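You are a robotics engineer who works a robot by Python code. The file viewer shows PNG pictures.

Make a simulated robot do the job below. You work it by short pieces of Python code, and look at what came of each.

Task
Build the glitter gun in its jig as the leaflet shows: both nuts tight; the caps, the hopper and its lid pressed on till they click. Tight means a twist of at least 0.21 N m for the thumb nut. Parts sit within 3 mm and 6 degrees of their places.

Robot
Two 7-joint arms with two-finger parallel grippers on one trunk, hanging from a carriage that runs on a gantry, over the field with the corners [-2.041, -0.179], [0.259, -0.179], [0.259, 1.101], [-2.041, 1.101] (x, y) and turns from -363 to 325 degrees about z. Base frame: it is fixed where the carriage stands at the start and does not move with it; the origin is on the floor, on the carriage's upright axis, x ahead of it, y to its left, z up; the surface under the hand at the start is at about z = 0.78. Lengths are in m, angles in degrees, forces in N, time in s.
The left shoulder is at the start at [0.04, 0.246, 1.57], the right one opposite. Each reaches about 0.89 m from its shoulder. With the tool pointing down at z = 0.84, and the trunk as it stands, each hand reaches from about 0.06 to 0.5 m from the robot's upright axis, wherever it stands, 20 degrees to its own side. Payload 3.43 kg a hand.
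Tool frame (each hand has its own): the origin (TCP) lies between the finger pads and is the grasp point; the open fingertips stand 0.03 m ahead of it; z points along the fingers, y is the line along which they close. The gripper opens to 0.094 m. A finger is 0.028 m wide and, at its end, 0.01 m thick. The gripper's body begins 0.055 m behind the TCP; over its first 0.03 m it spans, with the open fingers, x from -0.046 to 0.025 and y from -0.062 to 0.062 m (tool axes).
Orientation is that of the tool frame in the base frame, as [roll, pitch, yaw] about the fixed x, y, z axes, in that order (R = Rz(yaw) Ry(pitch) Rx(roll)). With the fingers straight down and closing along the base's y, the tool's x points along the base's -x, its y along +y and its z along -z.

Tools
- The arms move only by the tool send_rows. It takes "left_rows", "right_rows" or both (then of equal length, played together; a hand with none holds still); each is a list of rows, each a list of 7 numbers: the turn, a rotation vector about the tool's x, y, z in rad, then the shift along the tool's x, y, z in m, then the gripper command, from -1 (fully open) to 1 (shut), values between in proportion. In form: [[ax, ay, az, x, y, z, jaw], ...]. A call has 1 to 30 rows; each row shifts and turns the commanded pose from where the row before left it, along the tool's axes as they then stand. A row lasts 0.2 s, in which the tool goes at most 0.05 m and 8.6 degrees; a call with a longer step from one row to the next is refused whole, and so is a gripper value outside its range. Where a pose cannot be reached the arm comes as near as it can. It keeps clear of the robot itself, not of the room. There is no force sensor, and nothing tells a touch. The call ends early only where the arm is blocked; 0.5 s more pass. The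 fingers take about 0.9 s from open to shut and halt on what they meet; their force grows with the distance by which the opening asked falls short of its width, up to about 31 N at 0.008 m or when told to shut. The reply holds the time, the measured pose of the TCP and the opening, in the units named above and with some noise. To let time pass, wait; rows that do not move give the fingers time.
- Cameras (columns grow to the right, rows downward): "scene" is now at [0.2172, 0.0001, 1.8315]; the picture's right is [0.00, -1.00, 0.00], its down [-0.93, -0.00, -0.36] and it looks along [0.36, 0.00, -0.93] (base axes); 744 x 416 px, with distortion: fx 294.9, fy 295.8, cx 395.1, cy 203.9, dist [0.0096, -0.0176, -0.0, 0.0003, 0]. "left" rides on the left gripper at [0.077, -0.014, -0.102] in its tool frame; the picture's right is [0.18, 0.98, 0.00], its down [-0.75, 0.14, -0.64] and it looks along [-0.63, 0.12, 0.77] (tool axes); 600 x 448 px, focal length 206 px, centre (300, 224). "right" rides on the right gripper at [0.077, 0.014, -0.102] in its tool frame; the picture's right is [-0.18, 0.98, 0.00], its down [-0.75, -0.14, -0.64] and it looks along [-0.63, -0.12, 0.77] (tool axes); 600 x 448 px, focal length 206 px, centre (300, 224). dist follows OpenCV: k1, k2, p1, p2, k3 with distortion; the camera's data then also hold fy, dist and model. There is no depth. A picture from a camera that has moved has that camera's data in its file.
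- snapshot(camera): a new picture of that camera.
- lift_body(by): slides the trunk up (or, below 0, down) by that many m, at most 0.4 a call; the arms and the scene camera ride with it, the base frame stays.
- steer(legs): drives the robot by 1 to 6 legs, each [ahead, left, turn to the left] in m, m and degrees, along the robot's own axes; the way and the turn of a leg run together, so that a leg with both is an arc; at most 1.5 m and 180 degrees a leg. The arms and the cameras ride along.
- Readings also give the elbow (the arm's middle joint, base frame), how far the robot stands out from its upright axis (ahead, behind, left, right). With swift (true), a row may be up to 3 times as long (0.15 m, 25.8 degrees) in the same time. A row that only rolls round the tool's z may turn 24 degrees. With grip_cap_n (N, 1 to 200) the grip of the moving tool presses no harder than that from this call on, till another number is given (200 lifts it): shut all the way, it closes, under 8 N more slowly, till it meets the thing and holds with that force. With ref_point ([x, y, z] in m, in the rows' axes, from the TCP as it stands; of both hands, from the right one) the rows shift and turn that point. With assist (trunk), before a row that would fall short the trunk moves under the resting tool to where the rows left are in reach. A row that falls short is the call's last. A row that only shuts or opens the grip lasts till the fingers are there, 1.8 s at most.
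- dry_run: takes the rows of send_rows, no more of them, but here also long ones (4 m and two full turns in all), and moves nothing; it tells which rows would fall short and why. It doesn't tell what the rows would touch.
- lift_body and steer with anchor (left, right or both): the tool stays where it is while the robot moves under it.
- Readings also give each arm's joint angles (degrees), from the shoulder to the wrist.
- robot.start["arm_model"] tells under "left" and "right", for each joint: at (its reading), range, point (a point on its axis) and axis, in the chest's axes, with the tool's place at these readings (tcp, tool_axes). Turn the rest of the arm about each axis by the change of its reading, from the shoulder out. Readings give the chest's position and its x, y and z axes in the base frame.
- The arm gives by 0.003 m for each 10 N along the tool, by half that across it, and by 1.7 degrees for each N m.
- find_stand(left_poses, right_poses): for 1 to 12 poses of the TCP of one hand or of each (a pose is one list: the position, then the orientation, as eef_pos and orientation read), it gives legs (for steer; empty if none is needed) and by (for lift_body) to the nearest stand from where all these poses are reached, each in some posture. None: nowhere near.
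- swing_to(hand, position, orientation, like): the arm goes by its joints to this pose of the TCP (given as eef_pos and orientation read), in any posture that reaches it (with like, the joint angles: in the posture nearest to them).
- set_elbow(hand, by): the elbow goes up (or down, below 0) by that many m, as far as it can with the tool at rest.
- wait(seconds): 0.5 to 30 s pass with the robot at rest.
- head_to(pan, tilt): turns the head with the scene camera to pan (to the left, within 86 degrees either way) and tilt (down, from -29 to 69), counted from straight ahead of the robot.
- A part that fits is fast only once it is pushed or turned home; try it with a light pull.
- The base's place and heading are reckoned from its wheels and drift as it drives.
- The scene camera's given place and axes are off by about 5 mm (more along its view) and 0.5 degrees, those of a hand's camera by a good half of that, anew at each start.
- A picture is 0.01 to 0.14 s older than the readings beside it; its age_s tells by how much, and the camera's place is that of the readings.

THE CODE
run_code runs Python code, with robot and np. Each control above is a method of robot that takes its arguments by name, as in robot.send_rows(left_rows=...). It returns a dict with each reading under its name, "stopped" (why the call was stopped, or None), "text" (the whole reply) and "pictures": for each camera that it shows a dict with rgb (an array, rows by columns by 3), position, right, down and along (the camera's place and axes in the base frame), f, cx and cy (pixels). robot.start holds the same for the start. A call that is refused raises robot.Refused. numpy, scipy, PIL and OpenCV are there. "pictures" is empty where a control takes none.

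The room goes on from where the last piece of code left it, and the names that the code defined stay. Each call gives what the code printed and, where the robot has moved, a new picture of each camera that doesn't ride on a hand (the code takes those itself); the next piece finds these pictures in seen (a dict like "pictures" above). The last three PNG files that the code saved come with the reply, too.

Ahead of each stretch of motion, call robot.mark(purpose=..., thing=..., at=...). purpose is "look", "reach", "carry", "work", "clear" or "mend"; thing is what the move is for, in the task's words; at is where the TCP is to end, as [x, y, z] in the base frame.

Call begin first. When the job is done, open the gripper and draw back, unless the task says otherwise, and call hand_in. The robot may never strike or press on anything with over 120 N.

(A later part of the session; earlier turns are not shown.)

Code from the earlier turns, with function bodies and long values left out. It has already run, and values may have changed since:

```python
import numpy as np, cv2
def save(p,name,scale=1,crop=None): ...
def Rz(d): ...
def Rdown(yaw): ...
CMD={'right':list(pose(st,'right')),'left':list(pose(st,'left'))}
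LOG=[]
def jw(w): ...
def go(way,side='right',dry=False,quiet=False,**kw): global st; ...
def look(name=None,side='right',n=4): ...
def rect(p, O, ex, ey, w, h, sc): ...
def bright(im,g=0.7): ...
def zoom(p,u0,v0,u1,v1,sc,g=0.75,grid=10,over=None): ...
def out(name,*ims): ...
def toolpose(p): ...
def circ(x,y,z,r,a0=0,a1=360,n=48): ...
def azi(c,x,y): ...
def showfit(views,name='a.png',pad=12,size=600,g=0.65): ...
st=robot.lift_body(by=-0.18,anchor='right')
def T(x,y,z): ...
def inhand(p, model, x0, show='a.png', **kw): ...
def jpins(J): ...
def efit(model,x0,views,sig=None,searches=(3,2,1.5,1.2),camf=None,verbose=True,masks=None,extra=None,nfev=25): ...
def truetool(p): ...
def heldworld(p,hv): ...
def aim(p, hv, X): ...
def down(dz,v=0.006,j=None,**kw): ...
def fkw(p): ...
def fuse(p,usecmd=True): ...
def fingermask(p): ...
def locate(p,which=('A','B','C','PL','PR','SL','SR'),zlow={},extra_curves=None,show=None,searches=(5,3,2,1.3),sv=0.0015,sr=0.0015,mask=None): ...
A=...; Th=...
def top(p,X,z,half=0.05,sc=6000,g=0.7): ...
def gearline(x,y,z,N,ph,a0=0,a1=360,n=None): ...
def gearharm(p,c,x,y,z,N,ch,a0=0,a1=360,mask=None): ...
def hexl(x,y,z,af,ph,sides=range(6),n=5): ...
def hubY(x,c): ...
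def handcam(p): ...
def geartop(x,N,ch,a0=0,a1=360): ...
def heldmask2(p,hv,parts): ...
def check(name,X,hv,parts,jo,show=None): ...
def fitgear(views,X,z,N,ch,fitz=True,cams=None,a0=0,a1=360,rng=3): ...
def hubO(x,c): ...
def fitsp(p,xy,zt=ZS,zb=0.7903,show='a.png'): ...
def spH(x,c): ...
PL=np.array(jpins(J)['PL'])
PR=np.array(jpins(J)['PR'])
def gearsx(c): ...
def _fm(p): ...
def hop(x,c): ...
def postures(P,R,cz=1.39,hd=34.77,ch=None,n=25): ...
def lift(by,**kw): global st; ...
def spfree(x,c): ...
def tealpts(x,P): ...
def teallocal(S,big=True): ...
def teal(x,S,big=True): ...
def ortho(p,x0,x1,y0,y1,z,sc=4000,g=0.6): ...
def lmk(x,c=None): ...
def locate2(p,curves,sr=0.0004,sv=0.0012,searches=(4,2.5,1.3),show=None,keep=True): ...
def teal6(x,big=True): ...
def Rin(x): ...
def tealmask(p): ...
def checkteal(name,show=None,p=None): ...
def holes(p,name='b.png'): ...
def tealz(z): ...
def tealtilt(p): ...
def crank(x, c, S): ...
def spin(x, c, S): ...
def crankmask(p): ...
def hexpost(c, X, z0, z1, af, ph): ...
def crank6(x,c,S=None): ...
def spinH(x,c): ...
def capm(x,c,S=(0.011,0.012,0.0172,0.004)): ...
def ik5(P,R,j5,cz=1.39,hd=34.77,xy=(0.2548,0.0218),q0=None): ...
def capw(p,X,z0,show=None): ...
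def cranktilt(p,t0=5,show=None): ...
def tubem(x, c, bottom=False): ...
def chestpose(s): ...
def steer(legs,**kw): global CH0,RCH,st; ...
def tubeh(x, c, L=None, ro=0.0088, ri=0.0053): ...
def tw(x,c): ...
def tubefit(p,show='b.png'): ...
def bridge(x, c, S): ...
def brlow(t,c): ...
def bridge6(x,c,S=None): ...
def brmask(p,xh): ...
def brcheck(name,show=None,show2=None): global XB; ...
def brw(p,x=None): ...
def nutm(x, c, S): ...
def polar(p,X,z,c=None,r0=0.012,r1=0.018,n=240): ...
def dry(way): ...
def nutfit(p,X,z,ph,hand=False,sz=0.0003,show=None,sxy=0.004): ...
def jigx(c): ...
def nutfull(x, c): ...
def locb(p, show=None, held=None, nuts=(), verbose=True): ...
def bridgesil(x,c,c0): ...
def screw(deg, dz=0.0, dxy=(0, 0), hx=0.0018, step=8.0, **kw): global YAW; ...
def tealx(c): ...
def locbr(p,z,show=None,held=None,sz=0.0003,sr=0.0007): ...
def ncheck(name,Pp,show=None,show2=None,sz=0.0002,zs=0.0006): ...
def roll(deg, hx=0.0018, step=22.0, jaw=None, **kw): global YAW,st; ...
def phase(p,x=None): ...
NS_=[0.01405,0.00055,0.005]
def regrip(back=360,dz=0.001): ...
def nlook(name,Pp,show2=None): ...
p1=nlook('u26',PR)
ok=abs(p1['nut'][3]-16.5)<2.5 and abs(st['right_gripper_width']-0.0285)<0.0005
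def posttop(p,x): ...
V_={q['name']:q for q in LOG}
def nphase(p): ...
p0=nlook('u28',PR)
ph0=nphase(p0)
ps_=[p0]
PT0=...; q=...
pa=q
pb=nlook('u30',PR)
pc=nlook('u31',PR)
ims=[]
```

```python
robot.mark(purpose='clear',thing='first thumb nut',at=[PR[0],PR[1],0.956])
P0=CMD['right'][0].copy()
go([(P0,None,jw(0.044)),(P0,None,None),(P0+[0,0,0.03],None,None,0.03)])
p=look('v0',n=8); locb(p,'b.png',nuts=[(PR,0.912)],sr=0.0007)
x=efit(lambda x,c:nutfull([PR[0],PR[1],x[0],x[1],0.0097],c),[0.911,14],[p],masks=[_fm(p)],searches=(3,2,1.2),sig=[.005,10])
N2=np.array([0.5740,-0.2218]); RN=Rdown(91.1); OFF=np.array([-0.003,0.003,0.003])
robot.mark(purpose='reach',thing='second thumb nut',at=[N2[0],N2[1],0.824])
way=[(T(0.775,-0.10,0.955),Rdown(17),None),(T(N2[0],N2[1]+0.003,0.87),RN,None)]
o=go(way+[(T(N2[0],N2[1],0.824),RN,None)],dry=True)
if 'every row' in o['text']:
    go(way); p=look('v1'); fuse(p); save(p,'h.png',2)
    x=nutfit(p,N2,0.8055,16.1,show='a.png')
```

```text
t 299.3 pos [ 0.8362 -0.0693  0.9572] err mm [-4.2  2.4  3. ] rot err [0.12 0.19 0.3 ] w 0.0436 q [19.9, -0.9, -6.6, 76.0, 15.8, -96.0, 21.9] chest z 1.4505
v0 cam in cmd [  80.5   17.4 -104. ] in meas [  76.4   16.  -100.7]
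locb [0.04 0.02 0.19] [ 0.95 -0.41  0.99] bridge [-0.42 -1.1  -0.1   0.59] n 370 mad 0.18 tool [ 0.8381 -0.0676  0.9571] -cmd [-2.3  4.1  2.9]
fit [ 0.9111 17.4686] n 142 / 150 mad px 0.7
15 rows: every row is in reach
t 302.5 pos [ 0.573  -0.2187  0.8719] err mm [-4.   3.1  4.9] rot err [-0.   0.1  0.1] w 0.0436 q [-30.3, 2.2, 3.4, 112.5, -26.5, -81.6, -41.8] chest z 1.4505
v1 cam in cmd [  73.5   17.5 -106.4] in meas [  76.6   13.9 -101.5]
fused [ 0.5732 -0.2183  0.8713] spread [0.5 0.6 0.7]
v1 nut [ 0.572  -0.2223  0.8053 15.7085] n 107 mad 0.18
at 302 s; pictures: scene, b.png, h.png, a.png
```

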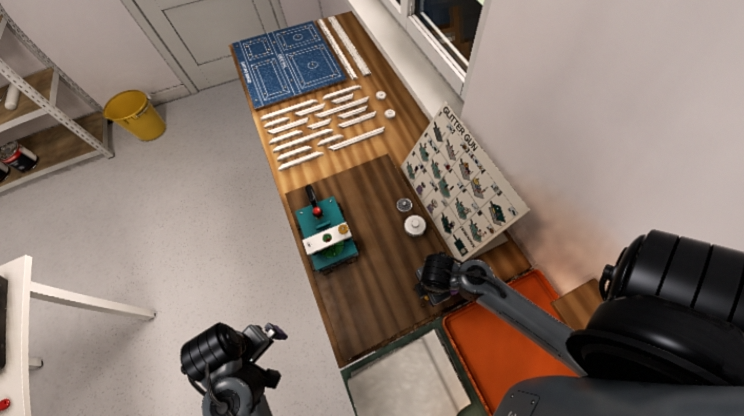

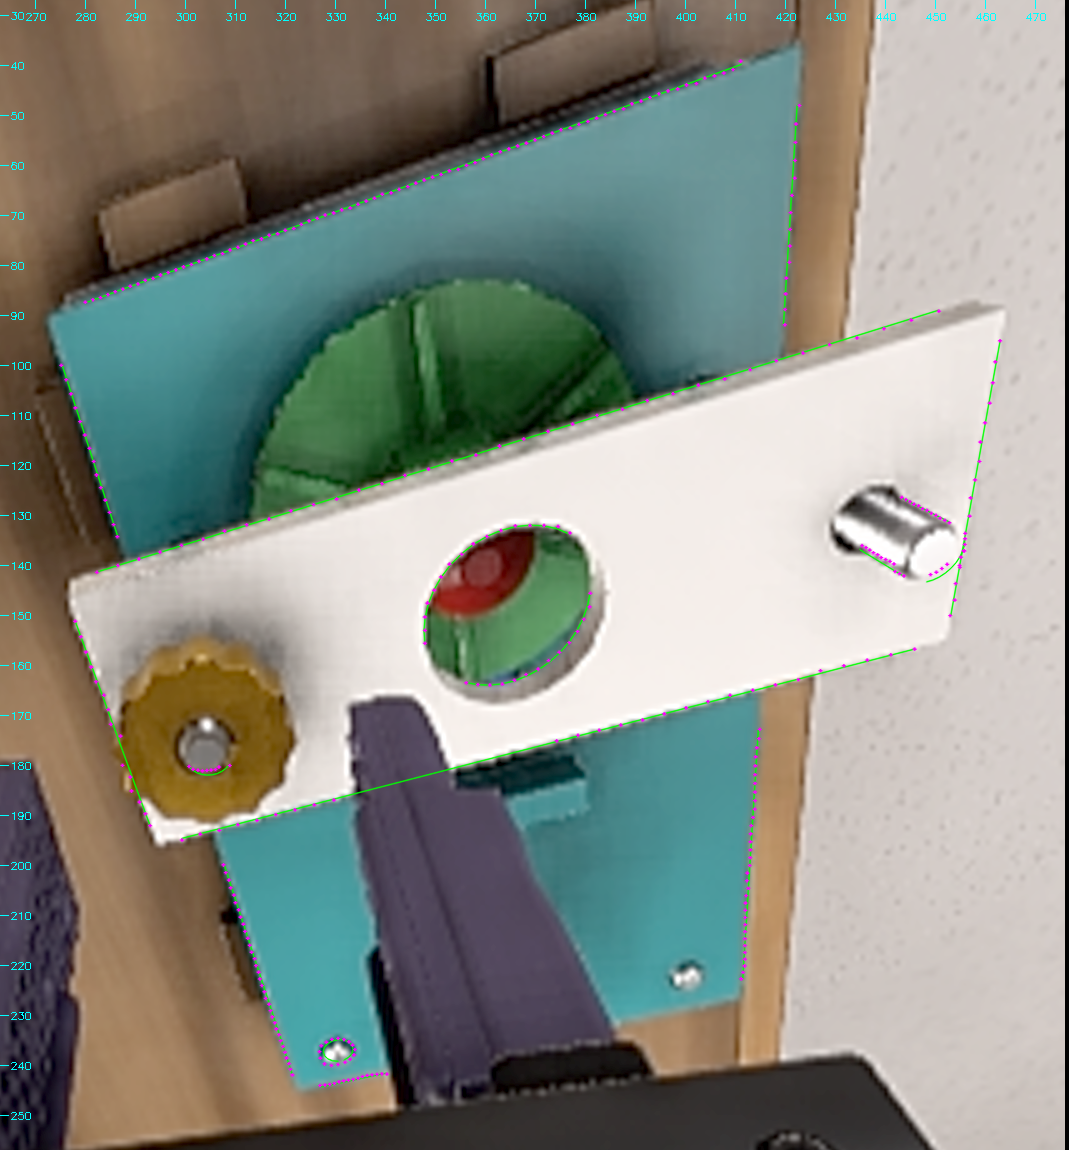

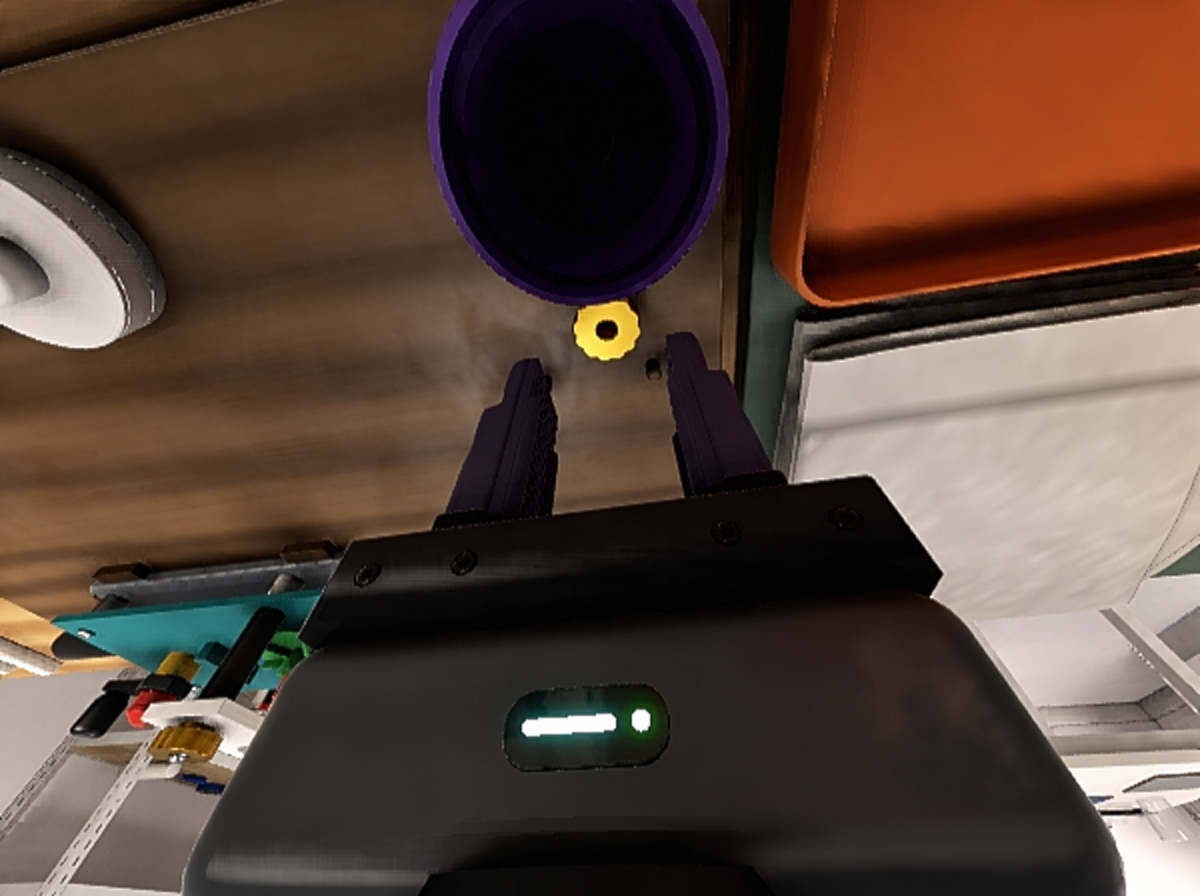

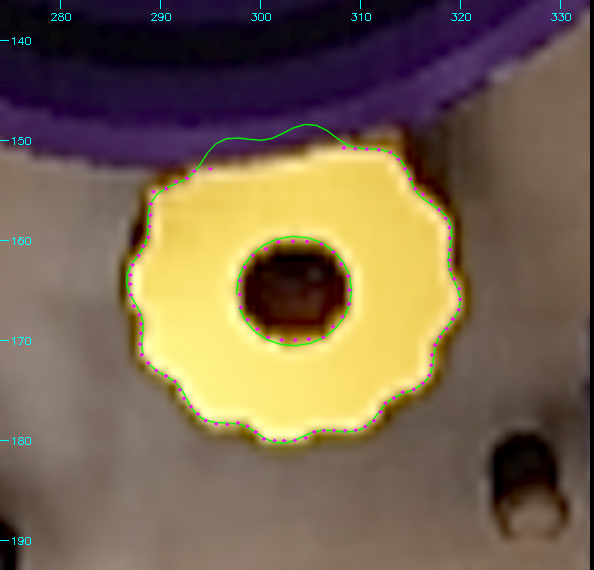

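```python
N2=x[:2].copy()
out('b.png',zoom(p,60,340,130,400,14,g=0.8))
go([(T(N2[0],N2[1],0.8238),RN,None,0.02)])
p=look('v2'); fuse(p); zp=truetool(p)[0][2]; save(p,'h.png',2)
if np.abs(truetool(p)[0][:2]-N2).max()<0.003:
    go([(CMD['right'][0],None,1.0)],grip_cap_n=20)
    p=look('v3'); fuse(p); zp=truetool(p)[0][2]; print('tool z at grip',zp)
```

```text
t 303.6 pos [ 0.5725 -0.2225  0.8234] err mm [-3.3  3.3  3.9] rot err [-0.   0.2  0. ] w 0.0436 q [-28.8, 6.7, -0.8, 104.1, -20.8, -74.2, -42.1] chest z 1.4499
v2 cam in cmd [  74.6   18.3 -105.4] in meas [  78.    15.5 -101.4]
fused [ 0.5721 -0.2229  0.8235] spread [0.7 0.5 0.9]
t 304.9 pos [ 0.5715 -0.2236  0.8238] err mm [-4.3  2.2  4.3] rot err [-0.   0.2  0. ] w 0.0285 q [-28.8, 6.8, -1.0, 104.1, -20.8, -74.2, -42.0] chest z 1.4499
v3 cam in cmd [  73.8   18.3 -106.1] in meas [  76.1   14.4 -101.8]
fused [ 0.5717 -0.2229  0.8237] spread [0.4 0.6 0.8]
tool z at grip 0.8237074218709406
at 305 s; pictures: scene, b.png, h.png
```

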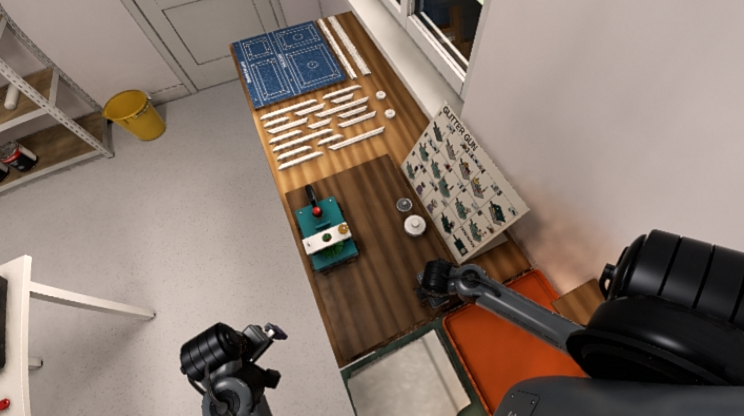

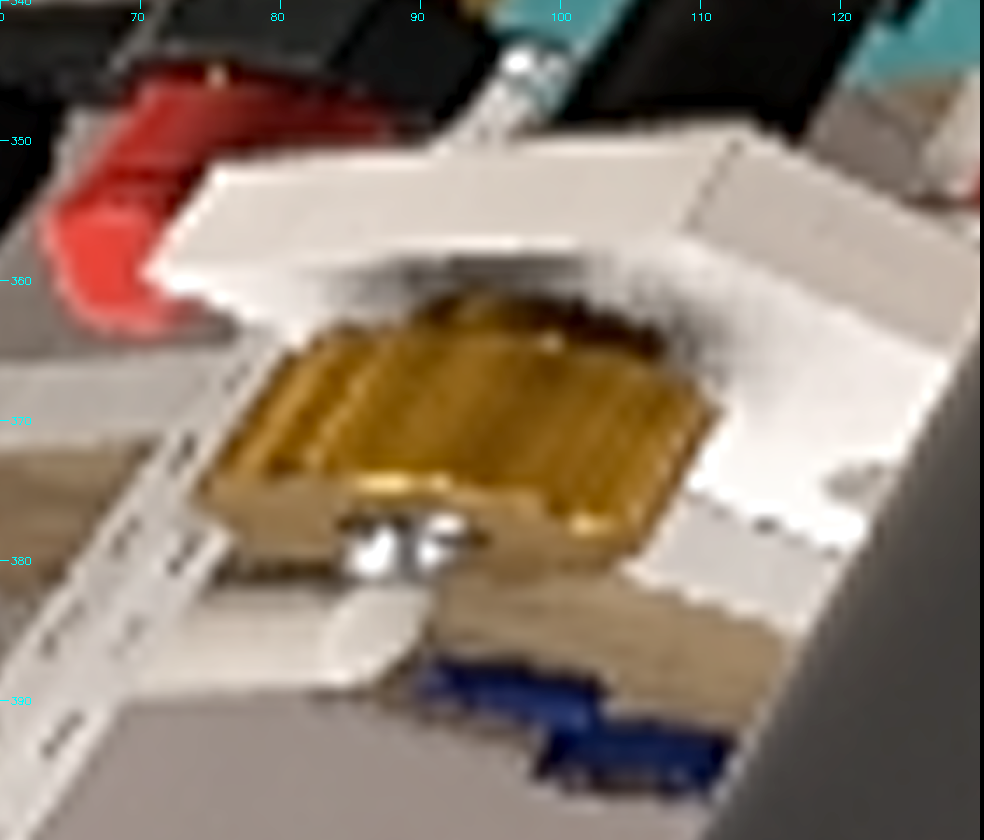

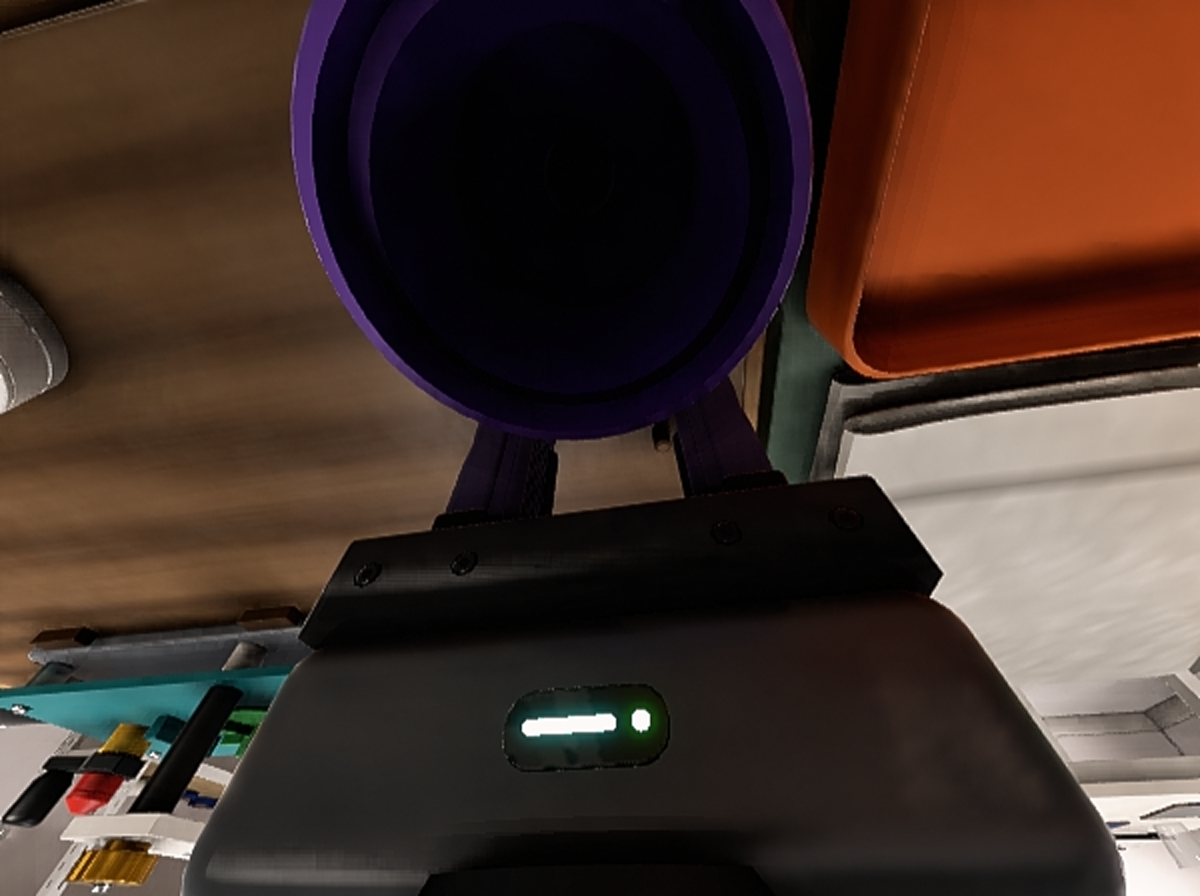

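```python
NT=0.015; xn=np.array([0.0005,0,0.8055-zp,15.0]); HN=np.array([0.0005,0,xn[2]-NT]); NUTP=[(0.0155,0,NT)]
robot.mark(purpose='carry',thing='second thumb nut',at=[PL[0],PL[1],0.935])
YAW=211.1; RN2=Rdown(YAW); OFF=np.array([-0.004,0.0045,0.0025]); P0=CMD['right'][0].copy()
hov=Th(PL+[0,0,0.008],RN2,HN)
way=[(P0+[0.002,0.008,0.04],None,None),(hov+[-0.05,-0.04,0.008],Rdown(195),None),(hov+[0,0,0.004],RN2,None),(hov,RN2,None)]
o=go(way,dry=True)
dry([(P0+[0.002,0.008,0.04],None,None,0.1),(hov,RN2,None,0.5,61),(hov-[0,0,0.024],None,None,0.1)]+[(hov-[0,0,0.024],Rdown(YAW-a),None,0.3,31) for a in range(30,391,30)])
def ncheck2(name,Pp,show=None,show2=None,nuts=()):
    p=look(name,n=8)
    x_=nutfit(p,xn[:2],xn[2],xn[3],hand=True,sz=0.00003,sxy=0.002,show=show2); p['nut']=x_
    hv=np.array([x_[0],x_[1],x_[2]-NT]); locb(p,show,held=heldmask2(p,hv,NUTP),nuts=nuts,sr=0.0007)
    d=(heldworld(p,hv)-Pp)*1e3; print('nut bottom - post top',np.round(d,2)); return p,d
if 'every row' in o['text']:
    go(way); p,d=ncheck2('v4',PL,'b.png','a.png',nuts=[(PR,0.912)])
```

```text
18 rows: every row is in reach
17 every row is in reach
t 309.0 pos [0.8362 0.0392 0.9561] err mm [-2.9  3.3  3.9] rot err [ 0.07  0.27 -0.  ] w 0.0285 q [39.7, -1.4, -11.1, 46.5, -56.1, -82.6, -120.9] chest z 1.4499
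v4 cam in cmd [  77.3   10.3 -106.4] in meas [  77.7   14.3 -102.8]
v4 nut [ 0.0002  0.0001 -0.0182 13.753 ] n 73 mad 0.39
locb [0.   0.08 0.19] [-1.43 -0.67 -1.23] bridge [-0.47 -0.78 -0.26  0.47] n 217 mad 0.19 tool [0.8356 0.039  0.9557] -cmd [-3.5  3.2  3.5]
nut bottom - post top [ 0.65 -1.17  8.98]
at 309 s; pictures: scene, a.png, b.png
```

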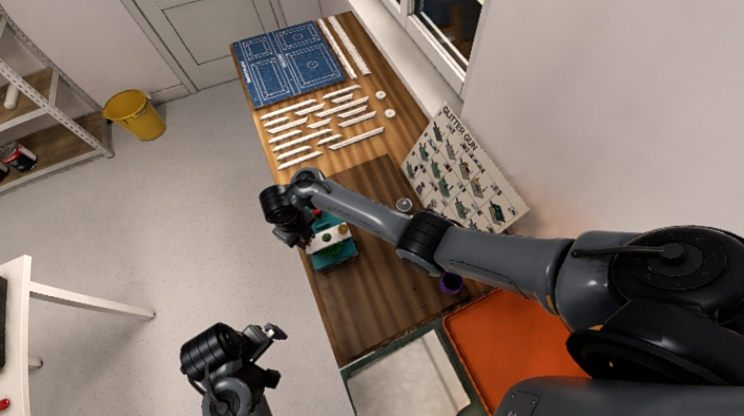

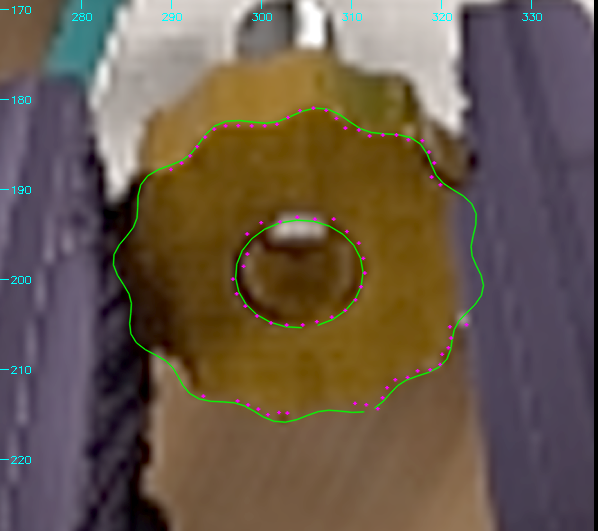

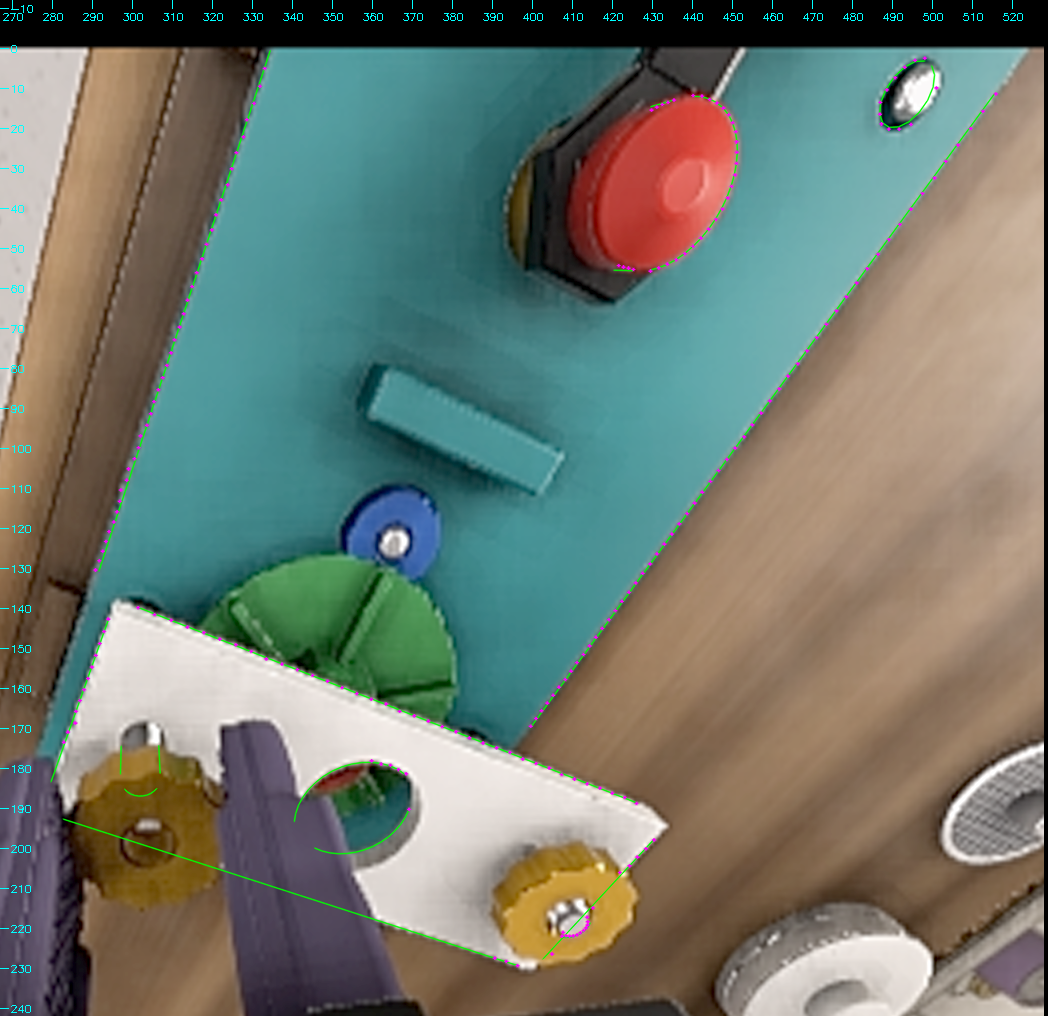

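```python
PLc=PL+[0.0002,-0.0003,0]; hv=np.array([p['nut'][0],p['nut'][1],xn[2]-NT]); xn=p['nut'].copy()
go([(aim(p,hv,PLc+[0,0,0.0025]),RN2,None,0.004)])
p,d=ncheck2('v5',PLc,None,None,nuts=[(PR,0.912)])
if np.hypot(*d[:2])<1.5:
    robot.mark(purpose='work',thing='second thumb nut',at=[PL[0],PL[1],0.93])
    P0=CMD['right'][0]-[d[0]*1e-3+0.0002,d[1]*1e-3,0]
    go([(P0-[0,0,0.0005],RN2,None),(P0-[0,0,d[2]*1e-3+0.004],RN2,None,0.002)])
    p,d=ncheck2('v6',PLc,None,'a.png',nuts=[(PR,0.912)])
```

```text
t 309.9 pos [0.8352 0.0393 0.9485] err mm [-3.5  2.6  2.8] rot err [ 0.07  0.27 -0.1 ] w 0.0285 q [39.9, -1.1, -12.7, 45.2, -54.5, -80.9, -121.4] chest z 1.4499
v5 cam in cmd [  76.    11.7 -103.8] in meas [  77.3   15.2 -101.3]
v5 nut [ 0.0002  0.0001 -0.0182 13.833 ] n 67 mad 0.37
locb [0.1  0.07 0.16] [-1.4   2.44  1.3 ] bridge [-0.46 -0.64 -0.21  0.56] n 215 mad 0.21 tool [0.8348 0.0409 0.9492] -cmd [-3.8  4.1  3.5]
nut bottom - post top [-0.29  0.86  2.46]
t 311.0 pos [0.8357 0.0391 0.9419] err mm [-3.1  3.2  2.6] rot err [ 0.07  0.27 -0.1 ] w 0.0285 q [40.0, -0.8, -14.1, 44.2, -53.2, -79.3, -122.0] chest z 1.4499
v6 cam in cmd [  76.5    9.2 -103.3] in meas [  77.1   13.1 -101. ]
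v6 nut [ 0.0001  0.0001 -0.0182 13.6807] n 69 mad 0.4
locb [0.07 0.05 0.13] [-0.52  0.36  1.03] bridge [-0.51 -0.62 -0.2   0.49] n 211 mad 0.18 tool [0.835  0.0403 0.9419] -cmd [-3.8  4.5  2.7]
nut bottom - post top [ 0.03  0.46 -4.77]
at 311 s; pictures: scene, a.png
```

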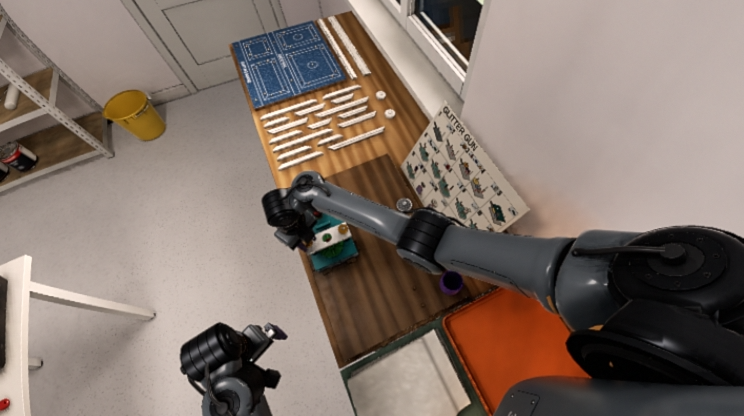

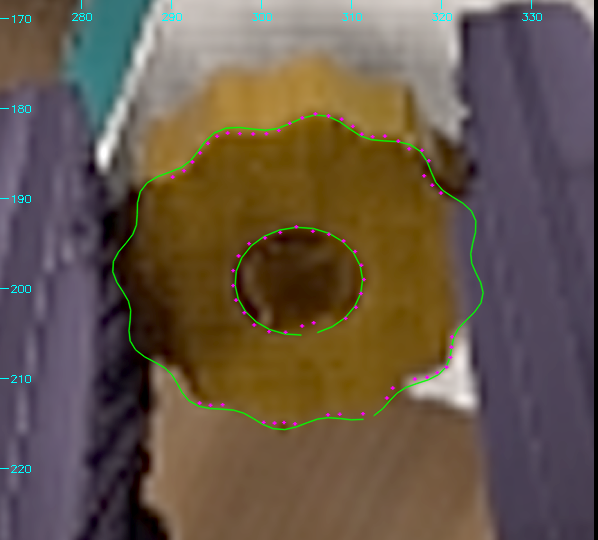

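```python
down(0.010,0.0034)
p,d=ncheck2('v7',PLc,None,None,nuts=[(PR,0.912)])
if -13.8<d[2]<-11:
    roll(390,hx=0.0,step=23)
    PT0=-0.0012; q=nlook('v8',PL); print(nphase(q))
    out('b.png',*[zoom(z,278,168,330,222,10,g=0.6) for z in(p,q)])
```

```text
t 312.0 pos [0.8348 0.0397 0.9347] err mm [-4.   3.8  5.4] rot err [ 0.07  0.27 -0.  ] w 0.0285 q [40.4, -0.6, -15.5, 42.7, -51.7, -77.6, -122.9] chest z 1.4502
v7 cam in cmd [  77.5    9.7 -106.5] in meas [  78.5   14.7 -101.4]
v7 nut [ 0.     -0.     -0.0182 15.5022] n 68 mad 0.34
locb [0.04 0.03 0.15] [-1.37  0.25  0.71] bridge [-0.46 -0.56 -0.2   0.81] n 197 mad 0.19 tool [0.8352 0.0405 0.9348] -cmd [-3.6  4.6  5.6]
nut bottom - post top [  0.18   0.8  -11.89]
t 315.8 yaw -178.9 pos [0.8345 0.0394 0.9327] err [-4.3  3.5  3.4] rot [ 0.1  0.2 -0.4] w 0.0285 q [42.2, -19.8, 6.1, 36.0, 59.9, -68.5, 155.1]
v8 cam in cmd [  75.6   11.  -104.6] in meas [  79.6   13.9 -101.5]
v8 nut [ 0.0001 -0.     -0.0184 15.1888] n 81 mad 0.26
   post end above nut top mm -0.78 r 3.01 n 24
   phase [(15.7, 14.6), (29.2, 1.1)] z meas 0.9327 cam 0.9325 yaw err -0.38
16.2
at 316 s; pictures: scene, b.png
```

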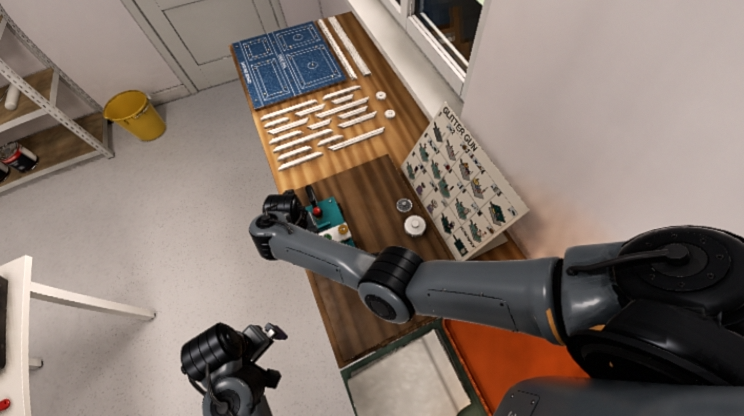

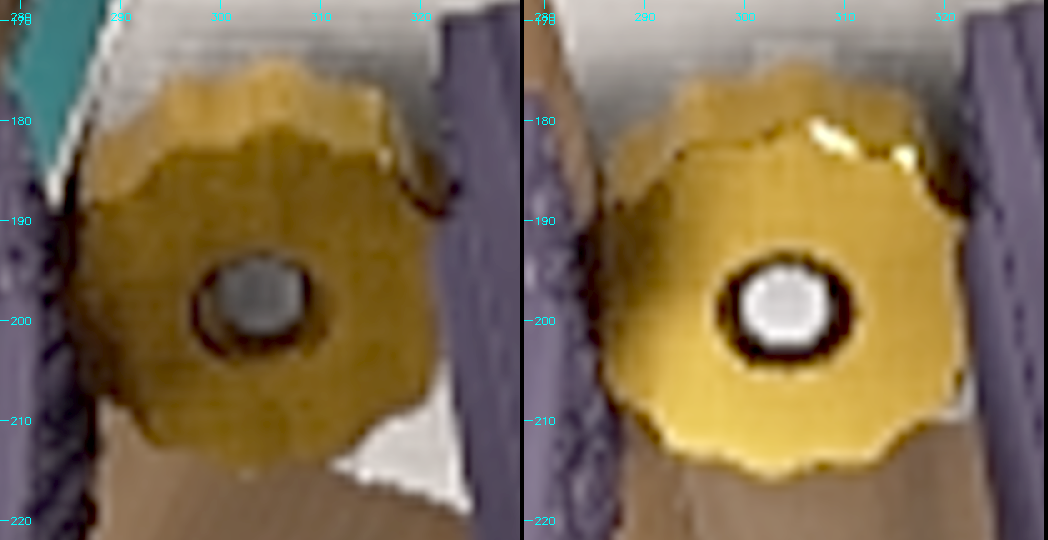

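```python
xn=np.array([0.0,0.0,-0.0175,15.5])
regrip(390); p0=nlook('v9',PL); down(0.0012,quiet=True)
roll(360,hx=float(np.clip(p0['nut'][0],-0.002,0.002)),step=24); PT0=0.0004; p1=nlook('v10',PL); print(nphase(p1))
regrip(360); p2=nlook('v11',PL); down(0.0012,quiet=True)
roll(360,hx=float(np.clip(p2['nut'][0],-0.002,0.002)),step=24); PT0=0.0016; p3=nlook('v12',PL); print(nphase(p3))
out('b.png',*[zoom(z,278,168,330,222,7,g=0.6) for z in(p0,p1,p2,p3)])
```

```text
t 320.6 yaw 211.1 pos [0.8352 0.0381 0.9321] err [-3.6  2.2  2.8] rot [-0.26  0.43  0.5 ] w 0.0406 q [55.4, 2.7, -48.3, 27.2, -67.9, -46.8, -95.1]
v9 cam in cmd [  75.7   10.5 -104.6] in meas [  77.9   14.8 -103. ]
v9 nut [ 0.0001 -0.     -0.0177 15.5966] n 72 mad 0.21
   post end above nut top mm -0.87 r 2.91 n 24
   phase [(18.3, 2.5), (29.2, 7.2)] z meas 0.931 cam 0.9321 yaw err -0.06
t 325.5 yaw -148.9 pos [0.835  0.0388 0.9306] err [-3.8  2.9  2.5] rot [ 0.21  0.24 -0.1 ] w 0.0285 q [38.3, -17.1, -2.1, 41.1, 53.1, -75.3, 134.1]
v10 cam in cmd [  76.2   10.7 -104.2] in meas [  77.7   14.4 -101.9]
v10 nut [ 0.     -0.     -0.0176 16.1005] n 77 mad 0.28
   post end above nut top mm 0.34 r 2.92 n 23
   phase [(16.7, 5.3), (0.1, 8.2)] z meas 0.9306 cam 0.9307 yaw err -0.16
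16.1
t 330.0 yaw 211.1 pos [0.8351 0.0384 0.9311] err [-3.7  2.5  3. ] rot [0.26 0.16 0.4 ] w 0.0405 q [55.0, 3.3, -48.7, 28.5, -68.0, -46.3, -94.4]
v11 cam in cmd [  76.6   10.8 -104.6] in meas [  77.9   14.3 -101.9]
v11 nut [ 0.0003  0.0001 -0.0177 15.7634] n 73 mad 0.33
   post end above nut top mm 0.48 r 2.94 n 22
   phase [(17.4, 5.4), (1.6, 9.5)] z meas 0.9309 cam 0.931 yaw err -0.18
t 334.8 yaw -148.9 pos [0.8355 0.0392 0.9299] err [-3.3  3.3  3. ] rot [ 0.19 -0.12 -0.3 ] w 0.0286 q [38.2, -17.0, -2.3, 41.0, 52.2, -75.1, 135.2]
v12 cam in cmd [  77.4    9.6 -104.2] in meas [  78.9   13.6 -100.9]
v12 nut [ 0.0002 -0.0001 -0.0176 15.9468] n 73 mad 0.31
   post end above nut top mm 1.67 r 2.92 n 23
   phase [(17.3, 5.6), (1.0, 9.0)] z meas 0.9299 cam 0.9292 yaw err -0.33
16.0
at 335 s; pictures: scene, b.png
```

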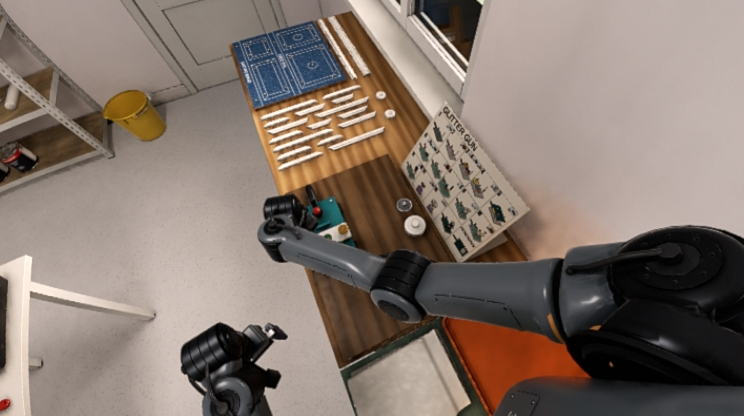

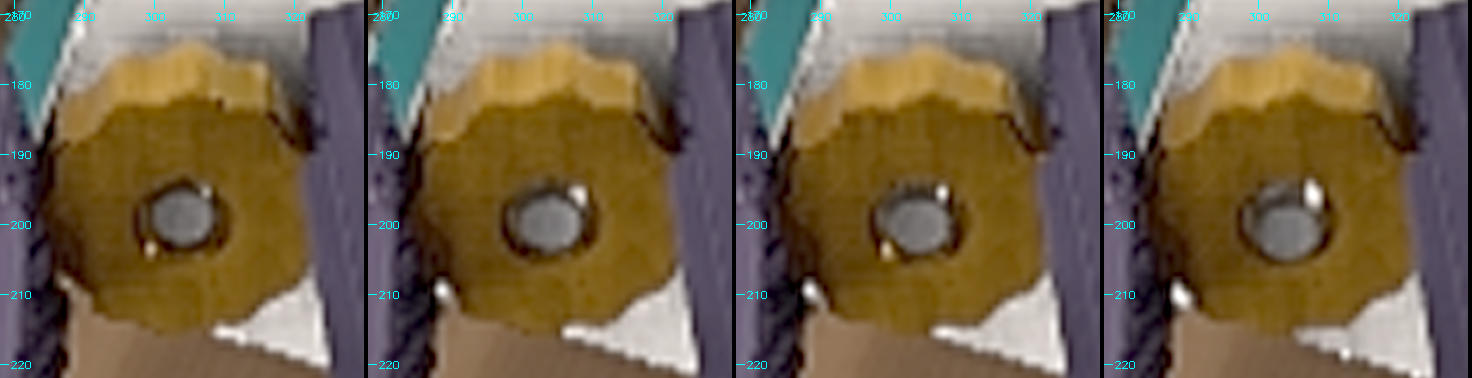

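```python
go([(CMD['right'][0],None,jw(0.041)),(CMD['right'][0],None,None)],quiet=True)
roll(-360,hx=0.0,step=24)
go([(CMD['right'][0],None,1.0)],grip_cap_n=200,quiet=True)
p0=nlook('v13',PL); down(0.0007,quiet=True); hx=float(np.clip(p0['nut'][0],-0.002,0.002))
roll(196,hx=hx,step=22); PT0=0.0023; q=nlook('v14',PL); ps_=[q]; phs=[nphase(q)]
for i in range(3):
    roll(46,hx=hx,step=7.7); q=nlook('v15%d'%i,PL); ps_.append(q); phs.append(nphase(q)); print('phases in hand',phs,'world',round((YAW+phs[-1])%30,1))
    if abs((phs[-1]-phs[-2]+15)%30-15)>6: break
out('b.png',*[zoom(z,278,168,330,222,7,g=0.6) for z in ps_])
```

```text
t 339.3 yaw 211.1 pos [0.8356 0.0389 0.9295] err [-3.2  3.   2.6] rot [ 0.21  0.24 -0.  ] w 0.0404 q [55.4, 2.9, -49.6, 27.4, -67.6, -45.5, -94.3]
v13 cam in cmd [  76.9   11.1 -104.4] in meas [  78.8   15.9 -101.5]
v13 nut [ 0.0006 -0.0001 -0.0178 16.4222] n 70 mad 0.27
   post end above nut top mm 1.57 r 2.95 n 22
   phase [(16.7, 5.2), (29.1, 7.7)] z meas 0.93 cam 0.9296 yaw err -0.04
t 342.6 yaw 15.099999999999994 pos [0.8342 0.0386 0.9289] err [-3.4  3.2  2.7] rot [ 0.   0.  -0.2] w 0.0283 q [32.8, -4.4, -10.5, 52.0, -23.4, -84.7, 44.4]
v14 cam in cmd [  79.8   18.5 -104.7] in meas [  77.3   14.3 -102. ]
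v14 nut [ 0.0006 -0.     -0.0175 16.5517] n 75 mad 0.28
   post end above nut top mm 1.69 r 2.92 n 24
   phase [(13.7, 18.1), (0.1, 5.3)] z meas 0.9289 cam 0.9289 yaw err -0.09
t 344.1 yaw -30.900000000000006 pos [0.834  0.0378 0.9285] err [-3.7  1.9  2.3] rot [ 0. -0. -0.] w 0.0283 q [30.8, -6.9, -11.1, 54.3, 0.1, -85.9, 68.8]
v150 cam in cmd [  81.5   15.6 -104. ] in meas [  77.3   15.8 -101.7]
v150 nut [ 0.0005  0.0001 -0.0173 15.6998] n 72 mad 0.31
   post end above nut top mm 1.87 r 3.0 n 24
   phase [(15.6, 12.7), (15.5, 6.2)] z meas 0.9285 cam 0.9281 yaw err -0.09
phases in hand [np.float64(16.0), np.float64(15.4)] world 14.5
t 345.6 yaw -76.9 pos [0.8345 0.0381 0.9283] err [-3.6  1.9  2.1] rot [0.1  0.02 0.1 ] w 0.0283 q [31.9, -10.0, -11.4, 51.8, 23.7, -84.4, 93.1]
v151 cam in cmd [  81.    11.7 -105.6] in meas [  78.5   14.9 -103.4]
v151 nut [ 0.0006 -0.0001 -0.0179 15.6964] n 80 mad 0.26
   post end above nut top mm 2.34 r 2.93 n 24
   phase [(15.7, 19.1), (15.7, 9.5)] z meas 0.9283 cam 0.9297 yaw err -0.04
phases in hand [np.float64(16.0), np.float64(15.4), np.float64(15.1)] world 28.2
t 347.0 yaw -122.9 pos [0.8347 0.04   0.929 ] err [-3.9  3.9  2.8] rot [ 0.31 -0.08  0.3 ] w 0.0283 q [34.9, -14.0, -7.6, 45.8, 42.2, -79.8, 120.0]
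v152 cam in cmd [  79.     9.6 -104.1] in meas [  78.2   15.2 -100.9]
v152 nut [ 0.0002 -0.     -0.0177 14.5118] n 76 mad 0.41
   post end above nut top mm 2.93 r 2.96 n 24
   phase [(16.0, 10.0), (2.0, 3.8)] z meas 0.929 cam 0.9282 yaw err 0.35
phases in hand [np.float64(16.0), np.float64(15.4), np.float64(15.1), np.float64(13.9)] world 11.0
at 347 s; pictures: scene, b.png
```

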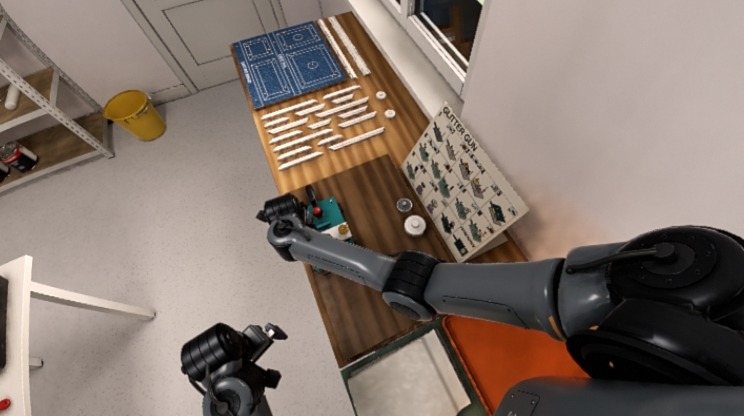

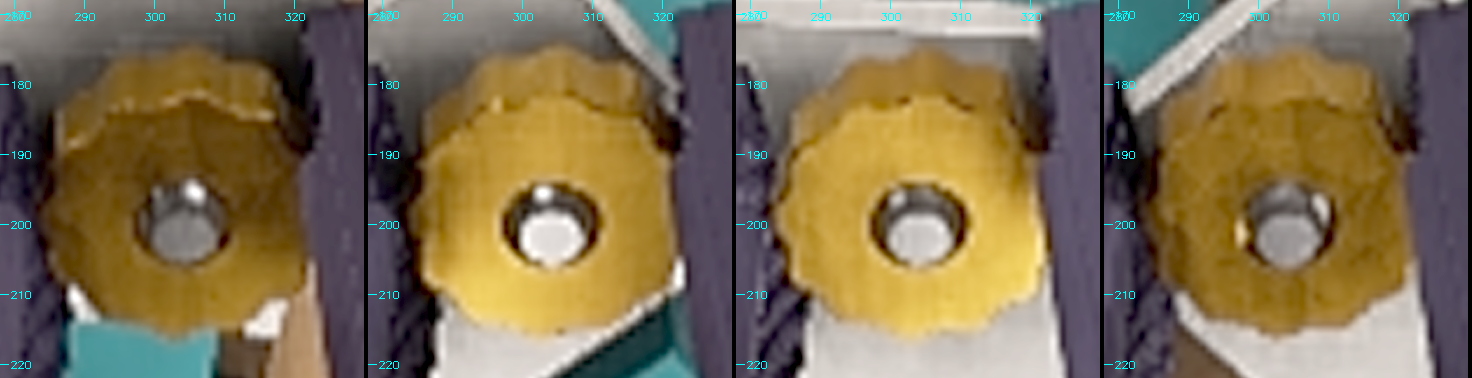

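```python
roll(46,hx=hx,step=7.7); PT0=0.0026; q=nlook('v16',PL); ps_.append(q); phs.append(nphase(q)); print('phases in hand',phs,'world',round((YAW+phs[-1])%30,1))
out('b.png',*[zoom(z,278,168,330,222,10,g=0.6) for z in ps_[-2:]])
```

```text
t 348.6 yaw -168.9 pos [0.8348 0.0385 0.9278] err [-4.1  2.8  1.6] rot [0.27 0.16 0.1 ] w 0.0286 q [40.3, -18.8, 3.0, 38.1, 56.9, -71.0, 148.5]
v16 cam in cmd [  74.8   10.3 -104.1] in meas [  78.    13.4 -102.7]
v16 nut [-0.0004 -0.     -0.0176  7.0528] n 79 mad 0.38
   post end above nut top mm 2.63 r 2.94 n 23
   phase [(7.5, 12.2), (22.8, 7.5)] z meas 0.9278 cam 0.9287 yaw err -0.05
phases in hand [np.float64(16.0), np.float64(15.4), np.float64(15.1), np.float64(13.9), np.float64(6.8)] world 17.9
at 349 s; pictures: scene, b.png
```

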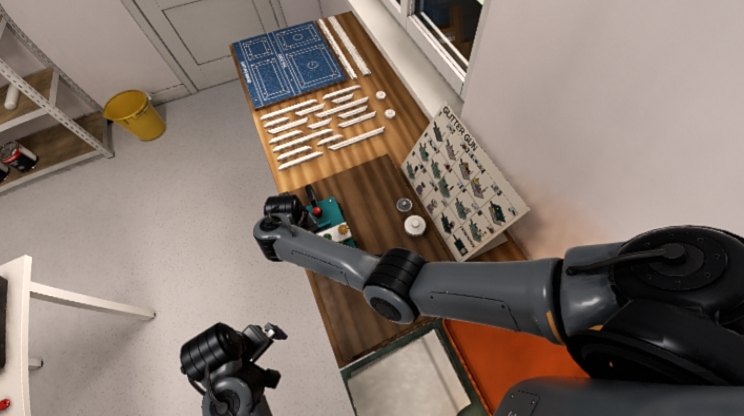

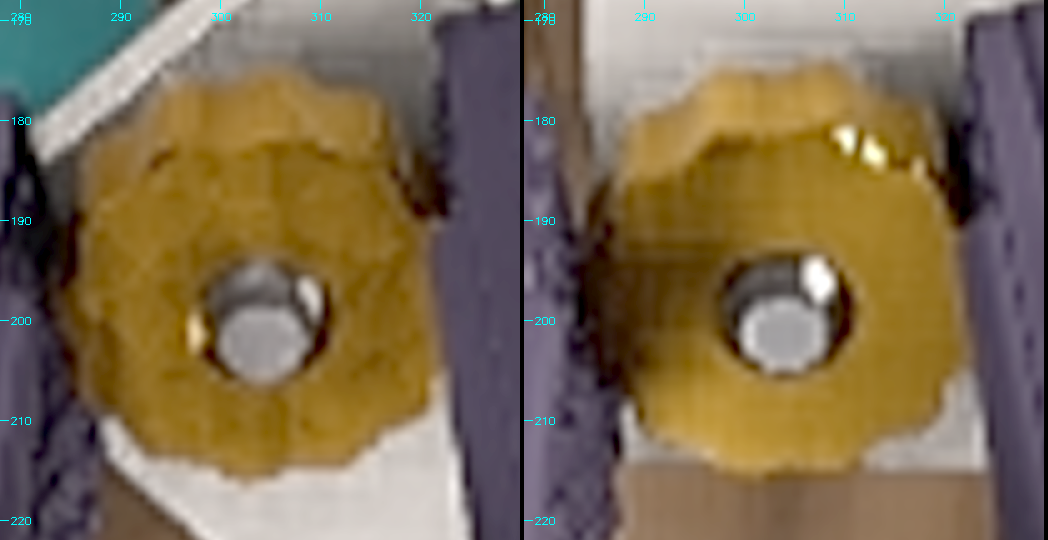

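```python
V_={q['name']:q for q in LOG}
PUR=[0.3,-0.9,0.7]
def rim(x,c): return [(circ(x[0],x[1],x[2],x[3],n=72),dict(ch=PUR))]
for ns in (['v1'],['v2'],['v1','v2'],['r2','r3'],['v1','v2','r2','r3','q1','q2']):
    vs=[V_[n] for n in ns]
    def m(x,c):
        a=azi(c,x[0],x[1]); top_=np.hypot(c['position'][0]-x[0],c['position'][1]-x[1])<0.03
        return [(circ(x[0],x[1],x[2],x[3],*((0,360) if top_ else (a+85,a+275)),n=60),dict(ch=PUR)),circ(x[0],x[1],x[2],x[4],n=60)]
    print(ns,end=' '); x=efit(m,[0.569,-0.288,0.873,0.030,0.0275],vs,masks=None,searches=(8,5,3,1.5),sig=[.005,.005,.003 if len(ns)>1 else 0.0002,.002,.002])
showfit(vs[:4],'a.png',size=400,g=0.5)
out('b.png',zoom(V_['e1'],0,205,100,305,7,g=0.5),zoom(V_['k1'],150,20,400,220,3.4,g=0.5))
OFF=np.array([-0.003,0.003,0.003])
for yw in (-90,0,90):
    P0=CMD['right'][0]
    way=[(P0+[0,0,0.03],None,None,0.1),(T(0.70,-0.14,0.96),Rdown((-168.9+yw)/2),None,0.3,45),(T(0.569,-0.288,0.925),Rdown(yw),None,0.3,45),(T(0.569,-0.288,0.883),None,None,0.1),(T(0.569,-0.288,0.93),None,None,0.1),(T(A[0],A[1],1.01),None,None,0.2),(T(A[0],A[1],0.96),None,None,0.1),(T(A[0],A[1],1.04),None,None,0.1),(T(0.87,-0.29,0.87),None,None,0.2),(T(0.87,-0.29,0.826),None,None,0.1)]
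    print(yw,end=' '); dry(way)
```

```text
['v1'] fit [ 0.5686 -0.2891  0.873   0.0301  0.0279] n 92 / 120 mad px 0.21
['v2'] fit [ 0.5694 -0.2886  0.873   0.03    0.028 ] n 79 / 120 mad px 0.22
['v1', 'v2'] fit [ 0.5692 -0.2891  0.8751  0.0289  0.0269] n 150 / 240 mad px 0.35
['r2', 'r3'] fit [ 0.57   -0.2893  0.8753  0.0292  0.0272] n 239 / 240 mad px 0.39
['v1', 'v2', 'r2', 'r3', 'q1', 'q2'] fit [ 0.5693 -0.2889  0.8745  0.0293  0.0272] n 453 / 720 mad px 0.52
-90 12 right hand would fall short: row 4 (row 4: the arm would meet the robot's body; short by 0.009 m and 0.0 degrees; another posture of the arm reaches the last pose; with assist the robot looks for a place from which the rows are in reach)
0 14 right hand would fall short: row 6 (row 6: the arm would meet the robot's body; short by 0.011 m and 0.0 degrees; another posture of the arm reaches the last pose; with assist the robot looks for a place from which the rows are in reach)
90 16 right hand would fall short: row 7, 8 (row 7: the arm would meet the robot's body; short by 0.015 m and 10.0 degrees; another posture of the arm reaches the last pose; with assist the robot looks for a place from which the rows are in reach)
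at 349 s; pictures: scene, a.png, b.png
```

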